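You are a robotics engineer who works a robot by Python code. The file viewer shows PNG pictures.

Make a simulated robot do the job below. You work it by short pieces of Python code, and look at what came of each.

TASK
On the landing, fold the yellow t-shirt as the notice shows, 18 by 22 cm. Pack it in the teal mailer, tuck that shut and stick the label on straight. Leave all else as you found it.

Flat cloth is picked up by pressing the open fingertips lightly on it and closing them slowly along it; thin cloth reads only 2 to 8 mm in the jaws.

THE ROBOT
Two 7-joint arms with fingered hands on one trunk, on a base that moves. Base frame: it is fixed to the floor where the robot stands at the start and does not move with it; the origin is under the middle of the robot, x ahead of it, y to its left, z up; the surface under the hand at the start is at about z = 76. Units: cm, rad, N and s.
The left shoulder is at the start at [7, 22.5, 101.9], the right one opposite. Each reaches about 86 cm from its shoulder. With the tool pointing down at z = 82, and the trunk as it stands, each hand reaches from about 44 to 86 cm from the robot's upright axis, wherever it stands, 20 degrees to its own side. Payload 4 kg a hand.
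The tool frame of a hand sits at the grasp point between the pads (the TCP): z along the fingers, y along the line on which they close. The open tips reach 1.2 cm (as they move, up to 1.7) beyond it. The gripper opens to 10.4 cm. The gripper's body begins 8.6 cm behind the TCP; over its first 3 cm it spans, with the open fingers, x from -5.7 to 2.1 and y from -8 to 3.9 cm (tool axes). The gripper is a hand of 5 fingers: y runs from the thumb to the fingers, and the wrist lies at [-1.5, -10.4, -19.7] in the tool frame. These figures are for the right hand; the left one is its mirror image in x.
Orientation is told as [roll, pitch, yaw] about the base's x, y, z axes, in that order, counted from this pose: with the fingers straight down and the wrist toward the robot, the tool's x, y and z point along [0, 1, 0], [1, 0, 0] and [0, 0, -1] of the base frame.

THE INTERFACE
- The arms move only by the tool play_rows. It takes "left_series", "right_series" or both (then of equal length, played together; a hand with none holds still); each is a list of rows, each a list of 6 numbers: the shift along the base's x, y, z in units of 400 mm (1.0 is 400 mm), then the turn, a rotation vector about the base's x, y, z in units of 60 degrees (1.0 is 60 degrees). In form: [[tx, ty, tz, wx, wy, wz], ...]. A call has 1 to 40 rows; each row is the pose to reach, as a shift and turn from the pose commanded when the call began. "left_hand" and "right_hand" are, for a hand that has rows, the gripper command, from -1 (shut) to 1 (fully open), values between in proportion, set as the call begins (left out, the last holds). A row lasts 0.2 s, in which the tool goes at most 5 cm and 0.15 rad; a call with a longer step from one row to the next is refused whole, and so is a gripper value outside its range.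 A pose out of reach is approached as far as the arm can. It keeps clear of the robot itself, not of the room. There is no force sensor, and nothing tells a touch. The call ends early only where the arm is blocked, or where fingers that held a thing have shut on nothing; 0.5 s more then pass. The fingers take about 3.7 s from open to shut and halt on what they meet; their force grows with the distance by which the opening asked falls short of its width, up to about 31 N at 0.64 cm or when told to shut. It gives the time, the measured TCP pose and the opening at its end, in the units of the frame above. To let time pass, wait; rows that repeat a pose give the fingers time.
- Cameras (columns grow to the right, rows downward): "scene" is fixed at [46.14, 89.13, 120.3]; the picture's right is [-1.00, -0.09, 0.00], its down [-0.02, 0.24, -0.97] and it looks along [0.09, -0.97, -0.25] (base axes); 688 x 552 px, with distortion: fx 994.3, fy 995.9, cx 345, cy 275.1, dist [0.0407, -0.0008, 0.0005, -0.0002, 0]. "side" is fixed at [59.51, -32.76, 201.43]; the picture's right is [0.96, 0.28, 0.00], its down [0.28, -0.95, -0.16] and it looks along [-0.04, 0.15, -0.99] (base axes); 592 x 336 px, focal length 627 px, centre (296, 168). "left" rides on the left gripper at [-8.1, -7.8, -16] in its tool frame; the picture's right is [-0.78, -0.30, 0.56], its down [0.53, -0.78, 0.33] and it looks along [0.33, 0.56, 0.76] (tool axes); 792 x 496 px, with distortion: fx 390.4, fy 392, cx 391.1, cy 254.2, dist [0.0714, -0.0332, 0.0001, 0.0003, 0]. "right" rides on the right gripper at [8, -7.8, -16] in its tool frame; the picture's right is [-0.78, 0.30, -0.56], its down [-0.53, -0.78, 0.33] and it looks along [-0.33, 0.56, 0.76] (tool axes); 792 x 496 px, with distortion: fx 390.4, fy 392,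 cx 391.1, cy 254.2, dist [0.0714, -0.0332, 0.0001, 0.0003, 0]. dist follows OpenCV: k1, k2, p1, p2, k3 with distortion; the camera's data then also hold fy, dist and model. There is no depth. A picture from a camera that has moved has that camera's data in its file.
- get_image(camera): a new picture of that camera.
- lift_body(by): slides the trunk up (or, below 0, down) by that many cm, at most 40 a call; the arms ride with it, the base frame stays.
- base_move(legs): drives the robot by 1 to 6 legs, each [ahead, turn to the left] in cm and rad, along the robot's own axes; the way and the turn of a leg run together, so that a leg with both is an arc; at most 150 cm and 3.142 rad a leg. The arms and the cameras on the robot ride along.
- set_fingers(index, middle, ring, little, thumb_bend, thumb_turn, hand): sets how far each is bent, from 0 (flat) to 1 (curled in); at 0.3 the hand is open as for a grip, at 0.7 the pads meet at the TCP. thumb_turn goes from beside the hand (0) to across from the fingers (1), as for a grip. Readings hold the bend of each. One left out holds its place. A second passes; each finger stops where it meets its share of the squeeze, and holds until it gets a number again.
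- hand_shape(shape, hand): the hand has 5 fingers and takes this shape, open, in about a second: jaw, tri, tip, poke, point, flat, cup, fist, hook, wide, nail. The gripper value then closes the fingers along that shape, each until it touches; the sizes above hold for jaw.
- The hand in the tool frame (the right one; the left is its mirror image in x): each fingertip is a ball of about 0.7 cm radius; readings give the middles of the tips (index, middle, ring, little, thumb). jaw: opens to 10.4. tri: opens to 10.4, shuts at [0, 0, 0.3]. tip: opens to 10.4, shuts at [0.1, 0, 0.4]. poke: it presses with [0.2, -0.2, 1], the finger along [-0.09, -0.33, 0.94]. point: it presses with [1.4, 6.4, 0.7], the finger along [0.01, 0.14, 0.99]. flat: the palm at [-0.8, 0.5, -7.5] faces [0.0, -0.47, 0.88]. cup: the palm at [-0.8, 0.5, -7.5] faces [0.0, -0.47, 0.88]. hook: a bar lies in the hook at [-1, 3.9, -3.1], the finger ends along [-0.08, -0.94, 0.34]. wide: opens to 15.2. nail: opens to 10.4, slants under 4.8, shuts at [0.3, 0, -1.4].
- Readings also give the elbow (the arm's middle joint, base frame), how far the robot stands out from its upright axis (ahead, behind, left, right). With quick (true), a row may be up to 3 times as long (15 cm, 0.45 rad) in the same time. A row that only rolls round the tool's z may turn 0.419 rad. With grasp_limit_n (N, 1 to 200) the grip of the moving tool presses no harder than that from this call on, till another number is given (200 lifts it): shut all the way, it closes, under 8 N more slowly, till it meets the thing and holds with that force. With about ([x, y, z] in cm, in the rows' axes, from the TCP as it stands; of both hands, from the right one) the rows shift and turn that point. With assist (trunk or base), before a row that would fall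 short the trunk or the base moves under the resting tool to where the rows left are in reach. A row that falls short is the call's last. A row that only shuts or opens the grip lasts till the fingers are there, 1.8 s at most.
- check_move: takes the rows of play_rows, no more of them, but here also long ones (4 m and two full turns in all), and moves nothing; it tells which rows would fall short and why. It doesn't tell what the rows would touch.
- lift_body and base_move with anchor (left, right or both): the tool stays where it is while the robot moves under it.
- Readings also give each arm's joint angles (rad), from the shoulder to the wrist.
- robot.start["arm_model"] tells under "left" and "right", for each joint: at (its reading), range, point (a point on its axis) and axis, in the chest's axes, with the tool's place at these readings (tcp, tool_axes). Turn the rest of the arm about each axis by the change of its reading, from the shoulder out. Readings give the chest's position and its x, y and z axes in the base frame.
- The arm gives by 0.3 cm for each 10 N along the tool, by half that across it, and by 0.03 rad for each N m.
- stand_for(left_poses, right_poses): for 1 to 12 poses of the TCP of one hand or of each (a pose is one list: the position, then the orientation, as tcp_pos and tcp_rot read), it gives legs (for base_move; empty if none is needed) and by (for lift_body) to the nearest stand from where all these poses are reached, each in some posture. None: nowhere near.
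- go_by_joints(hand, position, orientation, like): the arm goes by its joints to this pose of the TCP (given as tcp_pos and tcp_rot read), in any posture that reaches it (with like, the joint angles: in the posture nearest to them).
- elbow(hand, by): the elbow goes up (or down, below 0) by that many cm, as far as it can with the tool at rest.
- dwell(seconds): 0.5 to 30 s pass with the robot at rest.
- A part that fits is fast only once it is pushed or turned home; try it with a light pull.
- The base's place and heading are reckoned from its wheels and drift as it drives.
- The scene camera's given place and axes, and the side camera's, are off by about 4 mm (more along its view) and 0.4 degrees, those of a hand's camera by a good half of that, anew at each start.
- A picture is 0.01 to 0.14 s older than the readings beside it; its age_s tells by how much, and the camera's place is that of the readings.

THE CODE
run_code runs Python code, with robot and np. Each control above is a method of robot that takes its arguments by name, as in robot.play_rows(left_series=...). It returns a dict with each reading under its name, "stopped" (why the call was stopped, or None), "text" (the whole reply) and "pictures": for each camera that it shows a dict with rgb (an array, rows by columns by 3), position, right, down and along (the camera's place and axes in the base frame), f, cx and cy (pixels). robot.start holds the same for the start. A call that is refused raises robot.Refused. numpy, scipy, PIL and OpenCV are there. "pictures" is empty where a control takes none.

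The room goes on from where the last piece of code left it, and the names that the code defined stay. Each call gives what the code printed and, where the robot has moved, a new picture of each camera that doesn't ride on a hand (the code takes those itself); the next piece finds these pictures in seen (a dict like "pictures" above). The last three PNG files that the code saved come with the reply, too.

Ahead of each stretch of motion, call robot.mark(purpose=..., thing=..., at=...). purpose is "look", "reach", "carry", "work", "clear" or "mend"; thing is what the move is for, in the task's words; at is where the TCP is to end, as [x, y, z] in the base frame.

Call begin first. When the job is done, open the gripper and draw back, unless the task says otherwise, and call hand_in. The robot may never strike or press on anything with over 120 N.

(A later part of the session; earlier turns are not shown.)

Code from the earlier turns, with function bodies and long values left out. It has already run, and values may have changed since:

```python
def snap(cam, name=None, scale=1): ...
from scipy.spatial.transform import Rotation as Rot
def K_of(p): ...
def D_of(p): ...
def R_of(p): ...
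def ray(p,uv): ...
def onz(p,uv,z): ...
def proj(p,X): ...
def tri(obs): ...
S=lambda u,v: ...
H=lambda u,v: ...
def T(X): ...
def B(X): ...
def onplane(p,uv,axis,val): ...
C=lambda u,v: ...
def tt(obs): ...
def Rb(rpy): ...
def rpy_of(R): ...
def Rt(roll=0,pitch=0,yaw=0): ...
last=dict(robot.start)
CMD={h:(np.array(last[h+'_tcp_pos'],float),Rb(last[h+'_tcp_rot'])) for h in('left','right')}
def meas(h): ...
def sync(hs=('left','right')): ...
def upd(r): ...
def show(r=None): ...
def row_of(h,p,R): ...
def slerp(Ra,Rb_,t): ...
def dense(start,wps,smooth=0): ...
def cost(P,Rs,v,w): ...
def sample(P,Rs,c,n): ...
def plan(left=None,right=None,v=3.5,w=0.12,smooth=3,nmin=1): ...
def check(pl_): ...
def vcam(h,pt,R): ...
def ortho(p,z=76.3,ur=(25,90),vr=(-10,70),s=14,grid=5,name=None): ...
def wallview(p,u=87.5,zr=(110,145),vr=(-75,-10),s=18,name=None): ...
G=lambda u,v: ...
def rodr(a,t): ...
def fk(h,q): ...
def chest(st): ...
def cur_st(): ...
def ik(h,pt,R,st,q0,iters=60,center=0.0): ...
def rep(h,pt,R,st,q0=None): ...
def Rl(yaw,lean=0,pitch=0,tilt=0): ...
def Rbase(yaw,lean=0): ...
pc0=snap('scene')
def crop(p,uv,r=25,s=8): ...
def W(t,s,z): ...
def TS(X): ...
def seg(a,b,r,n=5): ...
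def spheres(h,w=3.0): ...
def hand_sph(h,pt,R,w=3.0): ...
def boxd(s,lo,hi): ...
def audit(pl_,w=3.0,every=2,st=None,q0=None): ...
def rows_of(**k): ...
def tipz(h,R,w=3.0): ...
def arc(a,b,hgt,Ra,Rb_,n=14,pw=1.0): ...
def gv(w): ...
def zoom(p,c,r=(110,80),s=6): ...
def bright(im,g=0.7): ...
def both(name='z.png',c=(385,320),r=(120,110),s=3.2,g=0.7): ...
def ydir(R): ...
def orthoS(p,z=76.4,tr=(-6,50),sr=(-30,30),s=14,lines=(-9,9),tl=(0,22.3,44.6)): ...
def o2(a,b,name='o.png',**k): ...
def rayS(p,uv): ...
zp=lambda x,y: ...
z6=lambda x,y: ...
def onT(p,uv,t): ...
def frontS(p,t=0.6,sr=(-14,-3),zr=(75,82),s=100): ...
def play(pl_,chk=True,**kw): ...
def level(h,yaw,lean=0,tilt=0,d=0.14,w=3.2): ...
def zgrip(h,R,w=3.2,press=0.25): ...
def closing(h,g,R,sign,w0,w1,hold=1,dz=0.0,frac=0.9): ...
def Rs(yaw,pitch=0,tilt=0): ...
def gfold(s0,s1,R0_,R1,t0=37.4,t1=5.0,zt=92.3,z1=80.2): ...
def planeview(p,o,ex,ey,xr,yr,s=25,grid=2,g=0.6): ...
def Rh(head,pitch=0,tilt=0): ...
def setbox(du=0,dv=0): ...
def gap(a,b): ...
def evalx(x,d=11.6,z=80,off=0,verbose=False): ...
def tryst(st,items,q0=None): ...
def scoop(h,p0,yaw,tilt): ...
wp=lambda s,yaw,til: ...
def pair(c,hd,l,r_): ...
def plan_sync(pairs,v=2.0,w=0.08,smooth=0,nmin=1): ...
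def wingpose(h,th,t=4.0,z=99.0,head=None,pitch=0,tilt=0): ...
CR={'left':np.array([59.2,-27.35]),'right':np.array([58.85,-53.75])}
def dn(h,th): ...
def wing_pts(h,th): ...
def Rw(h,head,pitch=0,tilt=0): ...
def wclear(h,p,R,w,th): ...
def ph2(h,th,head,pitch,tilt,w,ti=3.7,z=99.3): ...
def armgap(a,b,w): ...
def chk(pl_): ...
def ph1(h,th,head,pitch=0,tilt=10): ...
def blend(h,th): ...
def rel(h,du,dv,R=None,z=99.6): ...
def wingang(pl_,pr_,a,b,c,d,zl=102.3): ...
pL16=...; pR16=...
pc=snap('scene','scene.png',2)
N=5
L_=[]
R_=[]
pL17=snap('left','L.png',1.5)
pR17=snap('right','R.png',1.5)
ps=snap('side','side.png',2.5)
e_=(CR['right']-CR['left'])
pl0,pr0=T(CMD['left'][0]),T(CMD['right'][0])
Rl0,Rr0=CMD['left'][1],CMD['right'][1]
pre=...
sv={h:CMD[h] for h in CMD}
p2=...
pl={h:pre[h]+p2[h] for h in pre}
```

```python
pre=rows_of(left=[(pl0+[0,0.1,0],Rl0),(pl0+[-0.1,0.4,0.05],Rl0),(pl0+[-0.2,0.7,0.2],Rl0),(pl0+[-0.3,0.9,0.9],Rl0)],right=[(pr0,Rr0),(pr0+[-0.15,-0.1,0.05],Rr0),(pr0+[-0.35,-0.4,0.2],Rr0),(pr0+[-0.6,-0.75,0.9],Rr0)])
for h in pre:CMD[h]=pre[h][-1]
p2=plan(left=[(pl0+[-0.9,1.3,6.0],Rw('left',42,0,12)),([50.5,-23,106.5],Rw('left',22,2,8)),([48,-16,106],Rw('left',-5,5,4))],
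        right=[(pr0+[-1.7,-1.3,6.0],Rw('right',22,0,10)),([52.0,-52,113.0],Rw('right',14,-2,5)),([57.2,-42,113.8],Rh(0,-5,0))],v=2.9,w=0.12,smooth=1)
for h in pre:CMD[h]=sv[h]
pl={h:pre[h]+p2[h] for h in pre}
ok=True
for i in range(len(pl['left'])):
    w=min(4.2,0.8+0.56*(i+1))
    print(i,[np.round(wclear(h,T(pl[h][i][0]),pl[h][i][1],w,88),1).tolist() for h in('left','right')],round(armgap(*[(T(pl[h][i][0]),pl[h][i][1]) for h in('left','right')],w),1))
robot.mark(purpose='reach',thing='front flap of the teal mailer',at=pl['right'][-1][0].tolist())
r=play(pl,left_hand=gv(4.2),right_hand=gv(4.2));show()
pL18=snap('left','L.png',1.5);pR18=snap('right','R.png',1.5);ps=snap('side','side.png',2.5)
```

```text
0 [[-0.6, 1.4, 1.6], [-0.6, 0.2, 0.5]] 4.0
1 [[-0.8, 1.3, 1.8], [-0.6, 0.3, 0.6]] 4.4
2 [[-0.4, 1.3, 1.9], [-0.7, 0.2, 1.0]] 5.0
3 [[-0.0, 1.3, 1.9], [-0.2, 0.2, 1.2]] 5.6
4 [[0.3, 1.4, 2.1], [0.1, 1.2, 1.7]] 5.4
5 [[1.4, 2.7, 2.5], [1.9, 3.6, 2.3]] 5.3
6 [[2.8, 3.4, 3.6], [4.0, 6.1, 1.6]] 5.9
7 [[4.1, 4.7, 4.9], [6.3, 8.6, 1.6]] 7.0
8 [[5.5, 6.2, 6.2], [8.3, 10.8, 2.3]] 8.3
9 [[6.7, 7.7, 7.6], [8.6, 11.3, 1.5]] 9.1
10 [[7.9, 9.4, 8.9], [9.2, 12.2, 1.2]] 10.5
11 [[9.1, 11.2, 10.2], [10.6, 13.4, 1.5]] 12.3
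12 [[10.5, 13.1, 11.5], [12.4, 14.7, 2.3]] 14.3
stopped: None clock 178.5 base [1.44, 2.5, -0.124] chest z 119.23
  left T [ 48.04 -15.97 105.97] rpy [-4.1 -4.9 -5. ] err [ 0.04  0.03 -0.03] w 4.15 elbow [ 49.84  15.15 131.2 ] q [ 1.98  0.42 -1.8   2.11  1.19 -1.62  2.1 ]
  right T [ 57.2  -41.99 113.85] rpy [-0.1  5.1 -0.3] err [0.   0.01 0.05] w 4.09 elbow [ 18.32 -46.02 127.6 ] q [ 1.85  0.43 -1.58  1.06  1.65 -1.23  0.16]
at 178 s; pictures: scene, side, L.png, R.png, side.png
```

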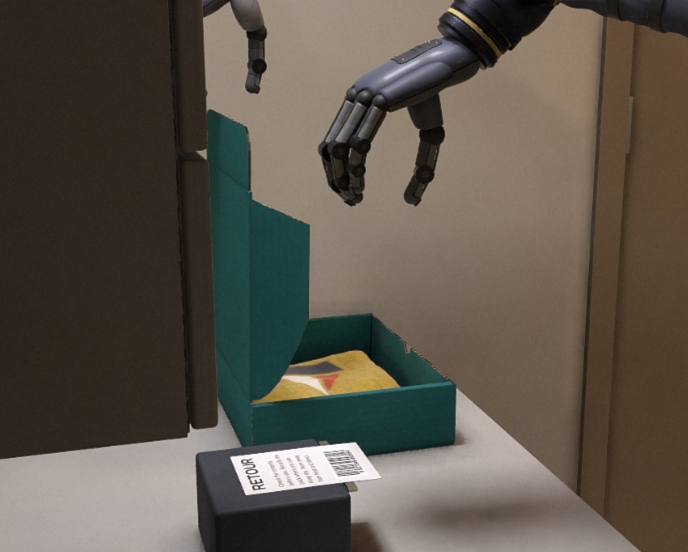

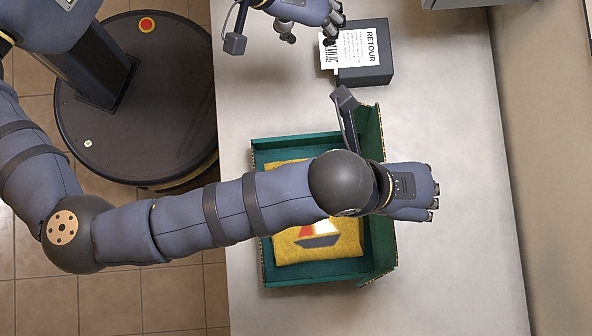

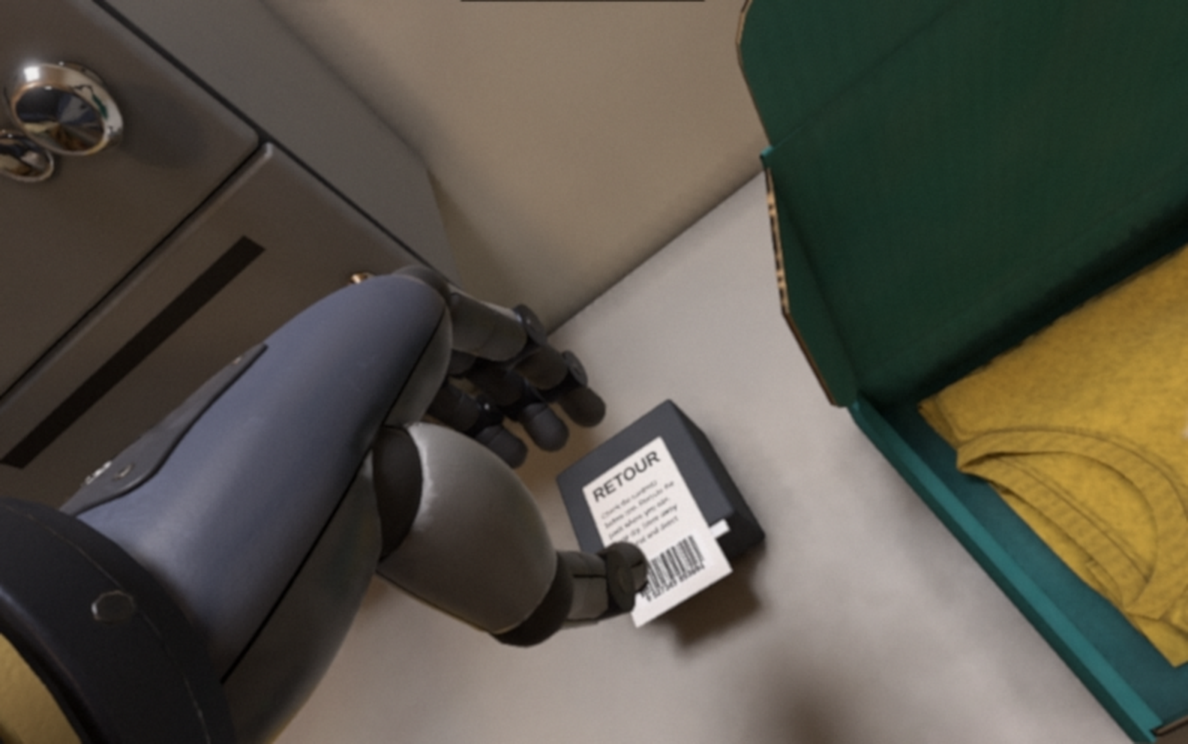

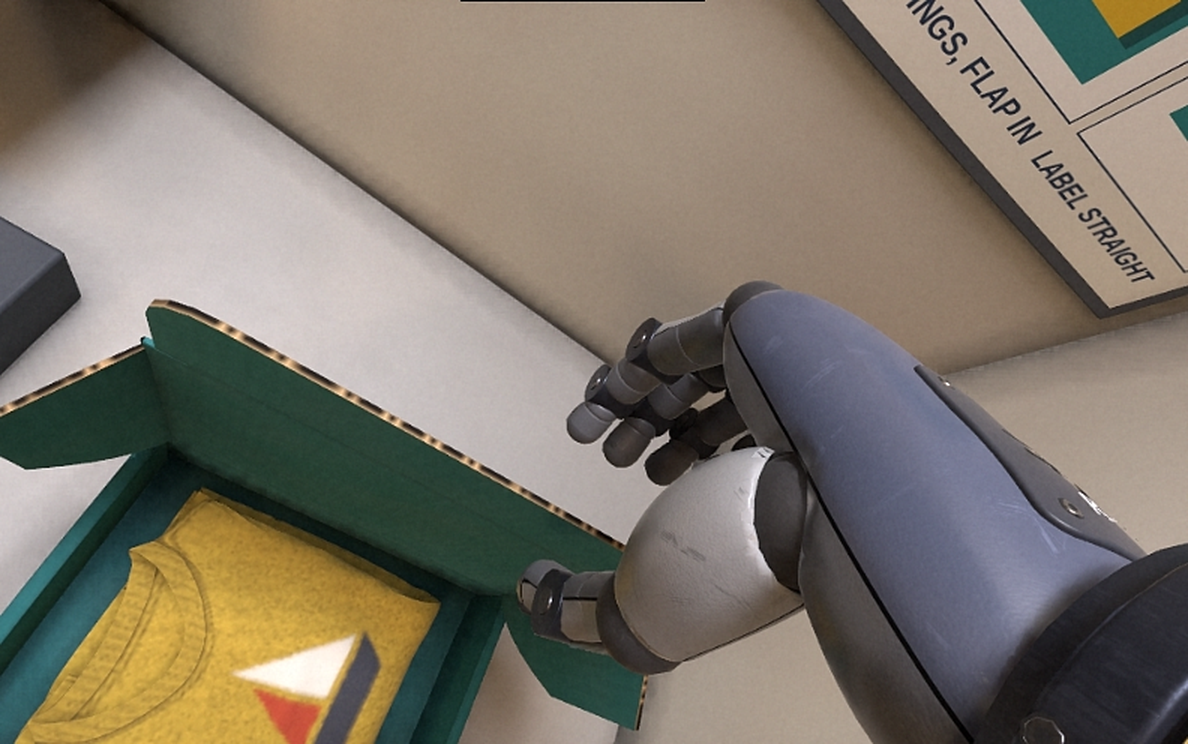

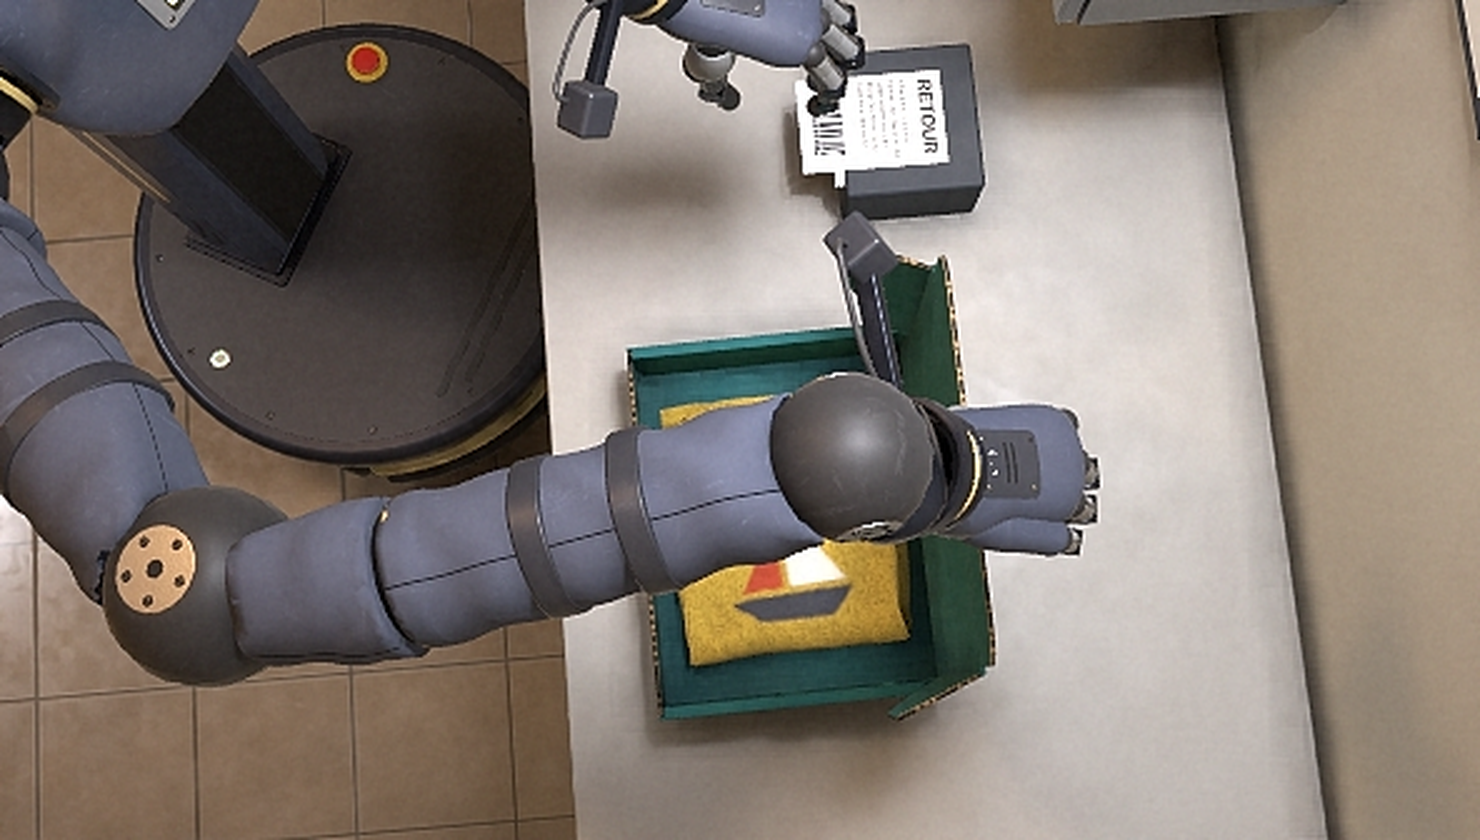

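```python
print('L notch',tt([(pL18,H(768,170)),(pR18,H(143,349))]),'flap foot L',tt([(pL18,H(772,147)),(pR18,H(152,341))]))
print('L wing low',tt([(pL18,H(836,405)),(pR18,H(27,469))]))
print('collar tip',tt([(pL18,H(958,469)),(pR18,H(129,551))]))
print('flap top pts z=110.9',onplane(pR18,[H(175,305),H(400,421),H(620,546)],2,110.9))
print('R wing',onplane(pR18,[H(641,729)],2,101.9),onplane(pR18,[H(552,697)],2,92.2))
print('side: FL',onplane(ps,[S(627,349)],2,82.6),'FR',onplane(ps,[S(660,719)],2,82.6),'R wing top',onplane(ps,[S(900,719)],2,101.9),'R notch',onplane(ps,[S(984,673)],2,104.1),'flap',onplane(ps,[S(946,263),S(992,655)],2,110.5))
print('L rim',onplane(pL18,[H(848,406),H(1138,738)],2,82.6),'R rim',onplane(pR18,[H(505,625),H(461,738)],2,82.6))
```

```text
L notch (array([ 57.37, -27.6 , 103.72]), array([0.27, 0.27])) flap foot L (array([ 57.49, -27.96, 104.57]), array([0.13, 0.13]))
L wing low (array([ 52.68, -24.87,  92.21]), array([0.3, 0.3]))
collar tip (array([ 51.26, -29.35,  78.46]), array([0.39, 0.39]))
flap top pts z=110.9 [[ 57.03 -29.29 110.9 ]
 [ 57.33 -36.31 110.9 ]
 [ 57.42 -46.   110.9 ]]
R wing [ 52.53 -56.29 101.9 ] [ 52.56 -56.28  92.2 ]
side: FL [ 37.08 -26.41  82.6 ] FR [ 37.55 -54.68  82.6 ] R wing top [ 53.5  -55.45 101.9 ] R notch [ 58.69 -53.03 104.1 ] flap [[ 58.02 -28.72 110.5 ]
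 [ 58.27 -51.98 110.5 ]]
L rim [[ 57.12 -26.02  82.6 ]
 [ 36.8  -26.26  82.6 ]] R rim [[ 56.23 -55.54  82.6 ]
 [ 48.12 -55.66  82.6 ]]
at 178 s; pictures: none, as the robot has not moved
```

```python
FC=np.array([57.75,-42.0,104.6]);RF=4.5
def flap_pose(b,pitch,dz=0,tilt=8):
    R=Rh(0.9,0,0);R=Rot.from_rotvec(B([np.sin(np.radians(0.9))*1,-np.cos(np.radians(0.9)),0])*np.radians(pitch)).as_matrix()@Rh(0.9,0,tilt)
    a=np.radians(b+2);mid=FC+RF*np.array([-np.sin(a),0,np.cos(a)])+[0,0,dz]
    return mid-T(R@np.array([0,0,0.35])),R
g=flap_pose(0,4)
print(g[0],T(g[1]@np.array([0,0,1])))
pl=plan(right=[(g[0]+[0,0,2.2],slerp(CMD['right'][1],g[1],0.7)),g],v=1.1,w=0.08,smooth=1)
bs=[3,8,15,23,32,41,51,61,71,81,91,101,110,118,123]
ps_=np.interp(bs,[0,15,40,80,123],[4,20,40,68,94])
fold=rows_of(right=[flap_pose(b,p,dz=-0.25*min(1,b/10)) for b,p in zip(bs,ps_)])
audit({'right':pl['right']+fold['right']},w=1,every=2)
robot.mark(purpose='reach',thing='front flap of the teal mailer',at=B(g[0]).tolist())
r=play(pl,right_hand=gv(1.7),grasp_limit_n=12);show()
pR19=snap('right','R.png',1.5);ps=snap('side','side.png',2.5)
```

```text
[ 57.57 -42.05 109.44] [ 0.07  0.14 -0.99]
  right {'err': 0.0, 'margin': 0.73, 'low': 85.79, 'letter': 28.06, 'disp': 24.08, 'lid': -0.72, 'front': 3.07, 'wL': 10.3, 'wR': 6.05, 'wall': 14.63}
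  between arms 9.7, rows 19
stopped: None clock 180.6 base [1.44, 2.5, -0.124] chest z 119.23
  left T [ 48.05 -15.95 105.97] rpy [-4.1 -4.9 -5. ] err [ 0.05  0.05 -0.03] w 4.15 elbow [ 49.84  15.15 131.2 ] q [ 1.98  0.42 -1.8   2.11  1.19 -1.62  2.1 ]
  right T [ 57.57 -42.12 109.42] rpy [ 8.  -4.2  0.9] err [ 0.   -0.07 -0.02] w 1.71 elbow [ 15.23 -49.34 122.99] q [ 1.7   0.58 -1.51  1.22  1.65 -1.    0.18]
at 181 s; pictures: scene, side, R.png, side.png
```

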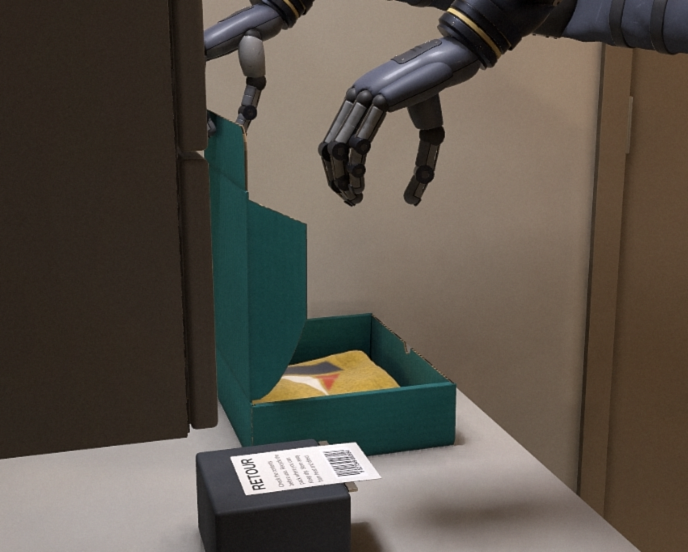

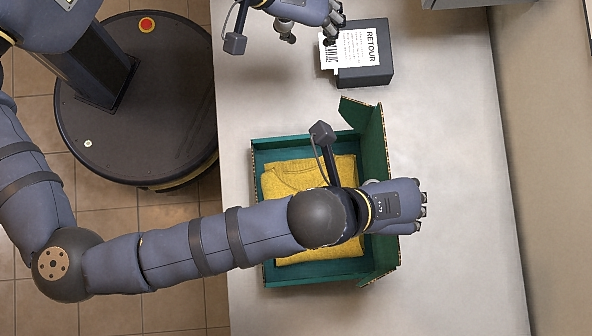

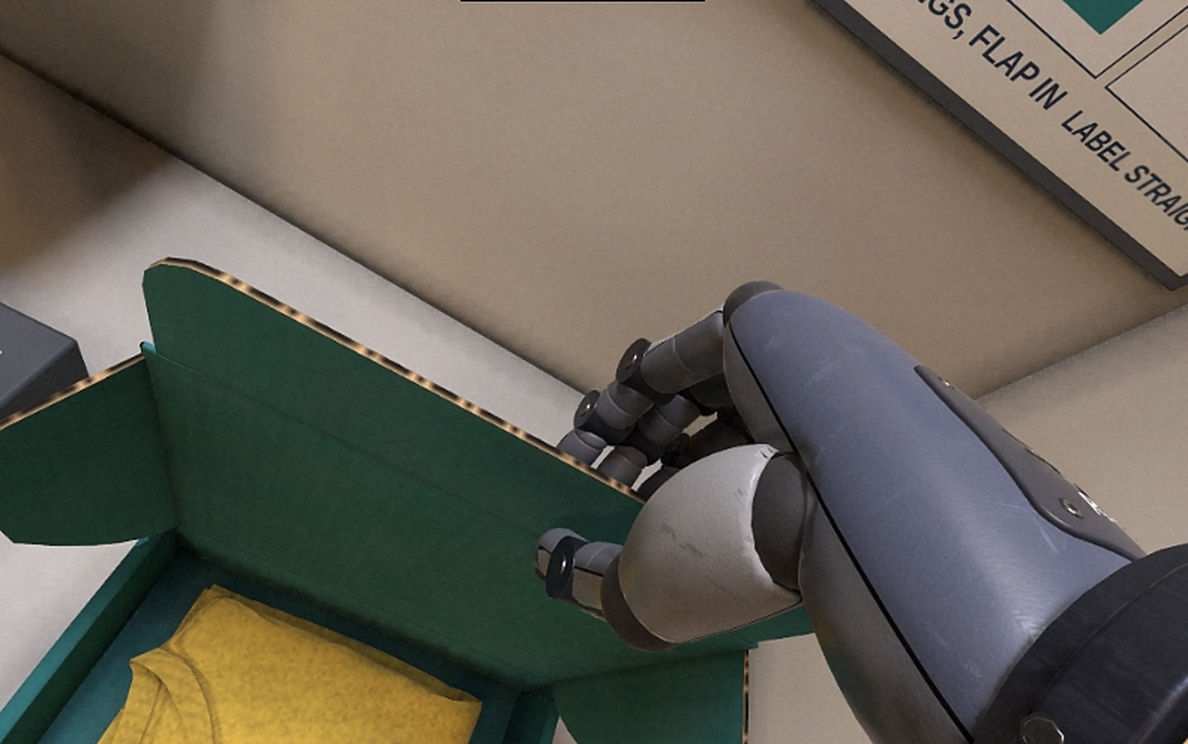

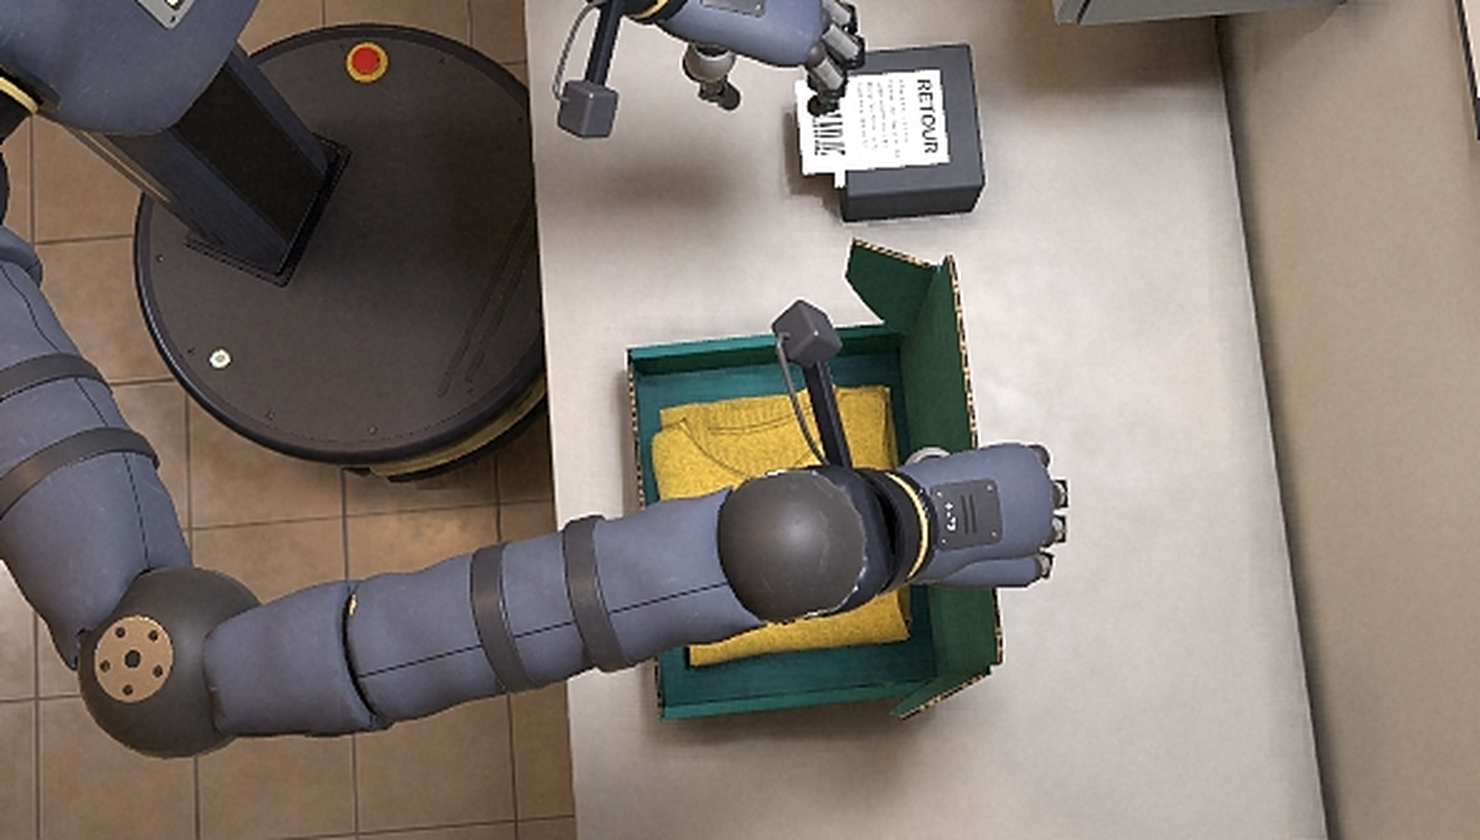

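```python
FC=np.array([57.95,-42.0,104.6])
g=flap_pose(-1,4)
bs=[3,8,15,23,32,41,51,61,71,81,91,101,110,118,123]
fold=rows_of(right=[flap_pose(b,p,dz=-0.25*min(1,b/10)) for b,p in zip(bs,ps_)])
robot.mark(purpose='work',thing='front flap of the teal mailer',at=fold['right'][-1][0].tolist())
r=play(rows_of(right=[g]*3),right_hand=-1,grasp_limit_n=12);print(last['right_fingertips'])
r=play({'right':fold['right'][:8]});show();print(last['right_fingertips'])
pR20=snap('right','R.png',1.5);pc=snap('scene','scene.png',2)
```

```text
[[0.56, 0.61, 0.35], [-1.1, 0.68, 0.39], [-2.86, 0.63, 0.1], [-4.33, 0.45, -1.22], [-0.01, -0.84, 0.4]]
stopped: None clock 183.8 base [1.43, 2.5, -0.124] chest z 119.15
  left T [ 47.84 -15.82 106.07] rpy [-4.2 -5.  -5. ] err [-0.16  0.18  0.07] w 4.15 elbow [ 49.84  15.15 131.2 ] q [ 1.98  0.42 -1.8   2.11  1.19 -1.62  2.1 ]
  right T [ 53.22 -41.92 107.88] rpy [  6.7 -55.5   2.7] err [-0.44  0.14  1.29] w 0.0 elbow [  1.28 -51.91 106.8 ] q [ 0.9   0.92 -0.95  1.79  0.41 -0.12  0.85]
[[0.46, 0.85, 0.36], [-1.05, 0.86, 0.35], [-2.84, 0.74, 0.15], [-4.39, 0.79, -1.07], [0.02, -0.38, 0.21]]
at 184 s; pictures: scene, side, R.png, scene.png
```

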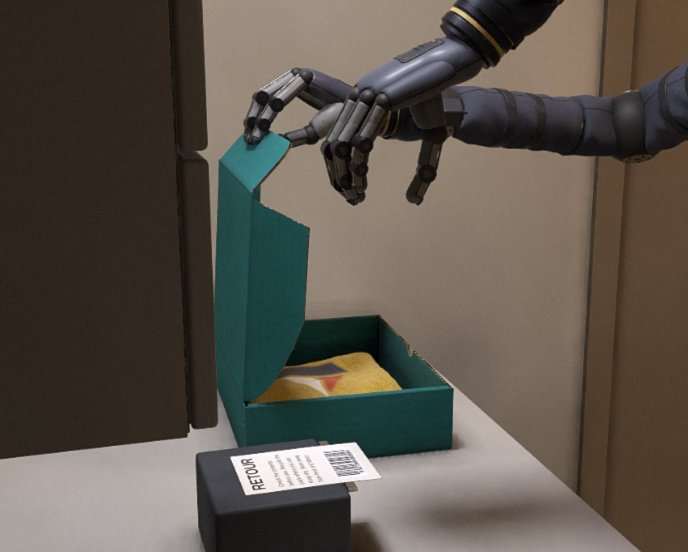

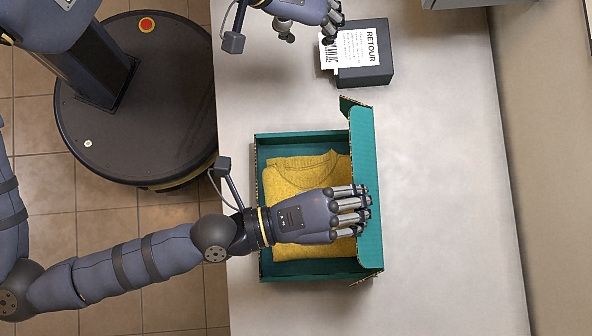

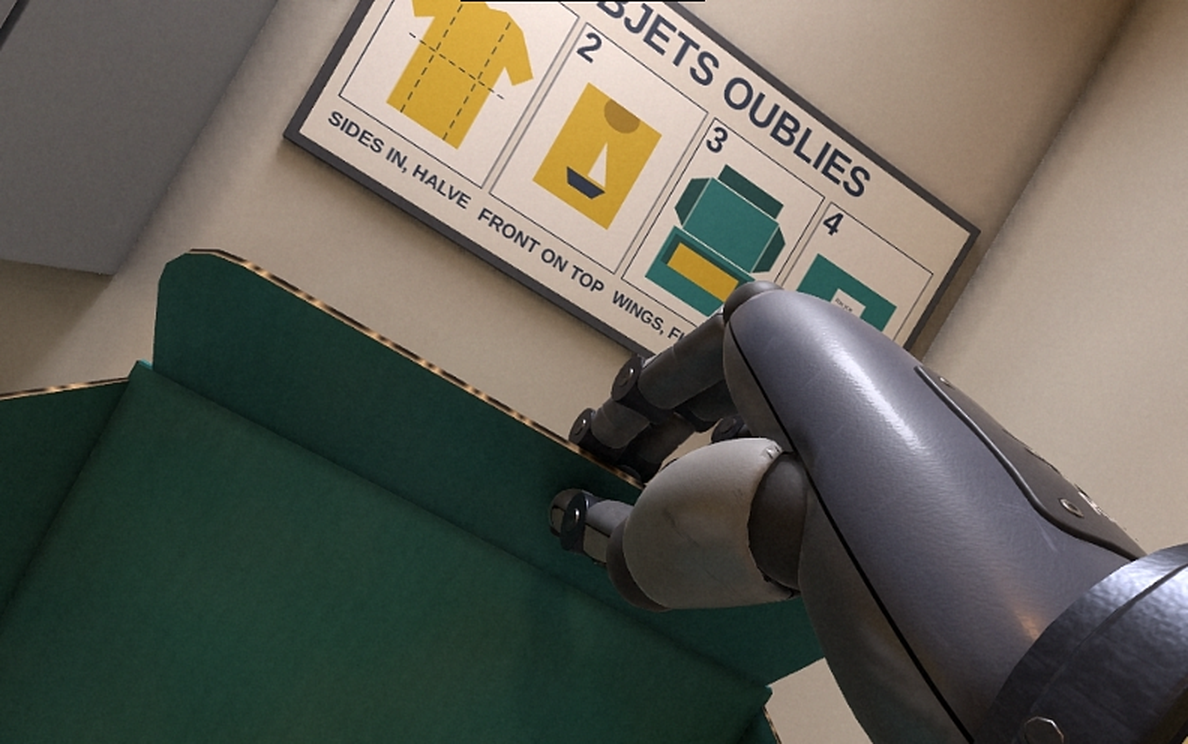

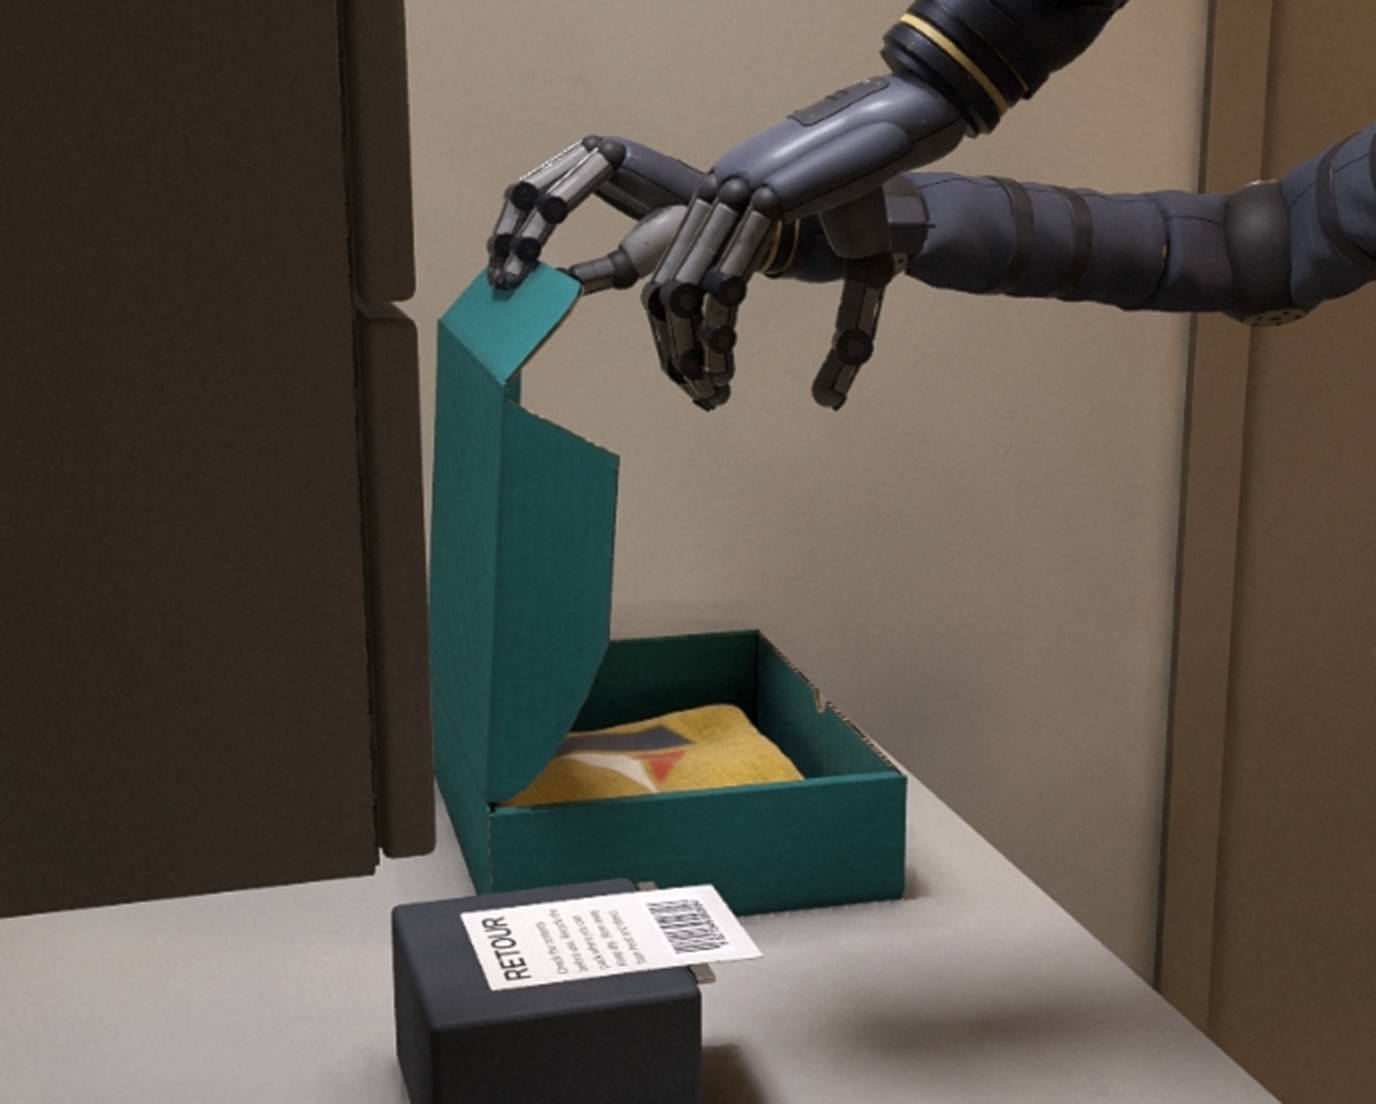

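```python
ps=snap('side','side.png',2.5)
cL=onplane(pc,[C(505,383)],1,-27.9);eL=onplane(pc,[C(566,313)],1,-27.9);print(cL,eL,np.degrees(np.arctan2(cL[0]-eL[0],eL[2]-cL[2])))
print('crease L tri',tt([(pR20,H(152,367)),(ps,S(931,270))]),onplane(pR20,[H(152,367)],2,104.6),onplane(pR20,[H(768,688)],2,104.6))
print('FL',onplane(ps,[S(634,335)],2,82.6),'FR',onplane(ps,[S(648,706)],2,82.6))
p,R=meas('right');print('rot err',np.degrees(T(Rot.from_matrix(R@CMD['right'][1].T).as_rotvec())))
print((T(p)+T(np.array(last['right_fingertips'])@R.T)).round(2).tolist())
print(last['chest position'],last['chest axes'])
```

```text
[ 57.78 -27.9  104.48] [ 54.7  -27.9  107.77] 43.089765472806945
crease L tri (array([ 58.07, -27.52, 103.89]), array([0.1, 0.1])) [ 55.7  -28.54 104.6 ] [ 54.96 -52.74 104.6 ]
FL [ 37.7  -25.35  82.6 ] FR [ 36.73 -53.65  82.6 ]
rot err [-0.72 -0.84  0.76]
[[53.93, -41.38, 108.41], [54.14, -42.88, 108.32], [54.17, -44.68, 108.22], [53.43, -46.4, 108.84], [53.18, -41.88, 107.45]]
[1.38, 2.5, 119.15] [[0.992, -0.1261, 0.0024], [0.1261, 0.992, 0.0], [-0.0024, 0.0003, 1.0]]
at 184 s; pictures: side.png
```

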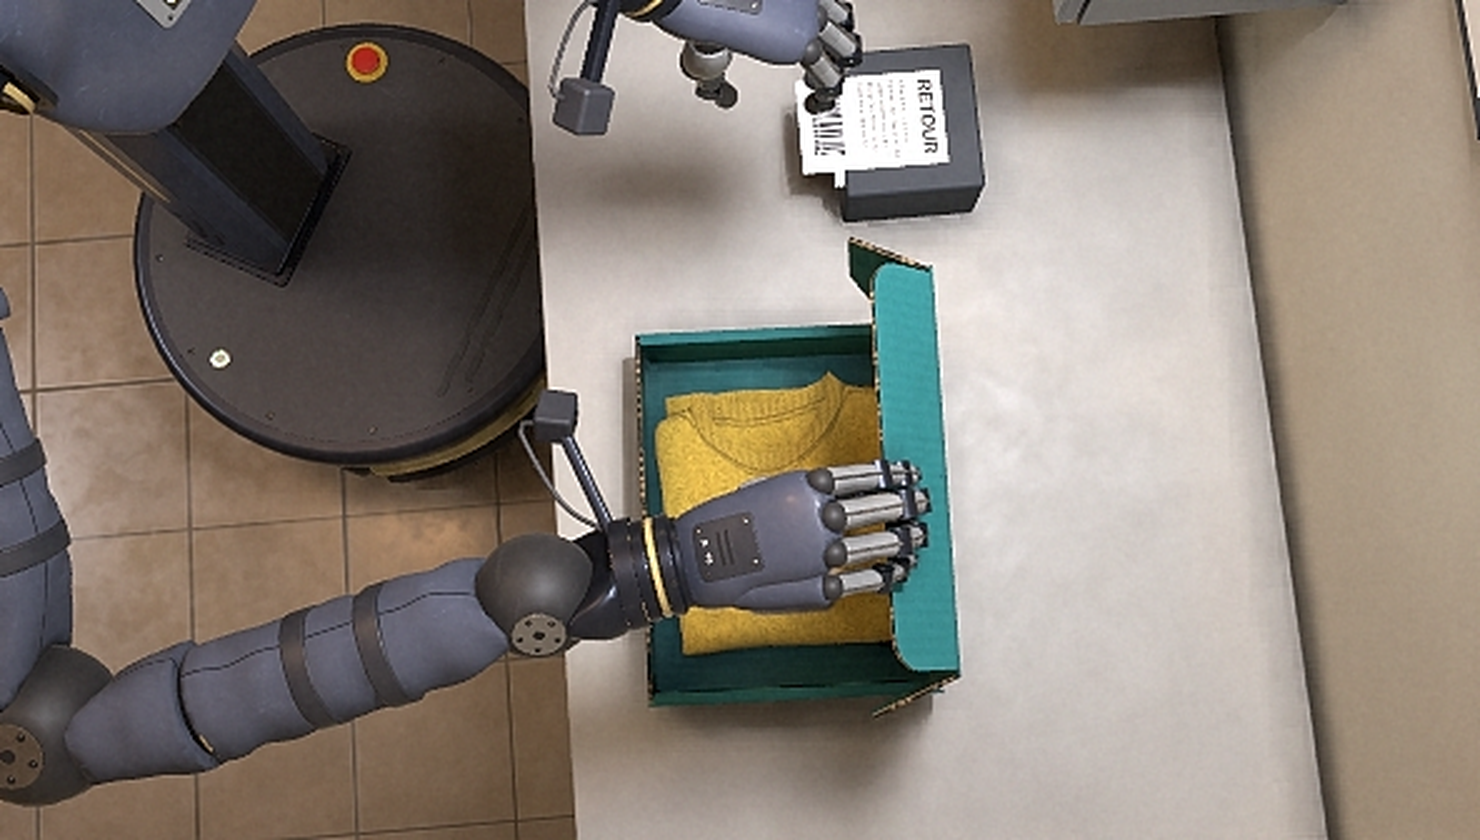

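```python
robot.mark(purpose='work',thing='front flap of the teal mailer',at=fold['right'][-1][0].tolist())
r=play({'right':fold['right'][8:11]});show();print(last['right_fingertips'])
e=T(meas('right')[0]-CMD['right'][0])
pc=snap('scene','scene_a.png',2)
if e[2]<1.2:
    r=play({'right':fold['right'][11:]});show();print(last['right_fingertips'])
    pR21=snap('right','R.png',1.5);pc=snap('scene','scene.png',2)
```

```text
stopped: None clock 185.2 base [1.44, 2.5, -0.124] chest z 119.14
  left T [ 47.97 -15.89 106.03] rpy [-4.1 -4.9 -5. ] err [-0.03  0.11  0.03] w 4.15 elbow [ 49.84  15.15 131.2 ] q [ 1.99  0.42 -1.8   2.11  1.19 -1.63  2.1 ]
  right T [ 52.89 -41.9  104.85] rpy [  6.1 -75.3   3. ] err [-0.23  0.16  0.64] w 0.0 elbow [  0.94 -44.71  95.8 ] q [ 0.47  0.65 -0.53  1.65  0.18  0.27  0.67]
[[0.57, 0.83, 0.43], [-1.05, 0.86, 0.35], [-2.86, 0.79, 0.07], [-4.32, 0.57, -1.22], [0.03, -0.57, 0.3]]
stopped: None clock 186.4 base [1.43, 2.5, -0.124] chest z 119.15
  left T [ 47.96 -15.82 106.04] rpy [-4.1 -5.  -5. ] err [-0.04  0.18  0.04] w 4.15 elbow [ 49.84  15.15 131.2 ] q [ 1.99  0.42 -1.8   2.11  1.19 -1.63  2.1 ]
  right T [ 53.66 -41.92 102.53] rpy [-164.7  -84.9  173.8] err [-0.26  0.13  0.79] w 0.0 elbow [  5.4  -39.24  92.3 ] q [ 0.45  0.41 -0.46  1.28  0.14  0.82  0.52]
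[[0.62, 0.78, 0.43], [-1.1, 0.92, 0.53], [-2.75, 0.9, 0.15], [-4.32, 0.57, -1.22], [0.0, -0.62, 0.3]]
at 186 s; pictures: scene, side, scene_a.png, R.png, scene.png
```

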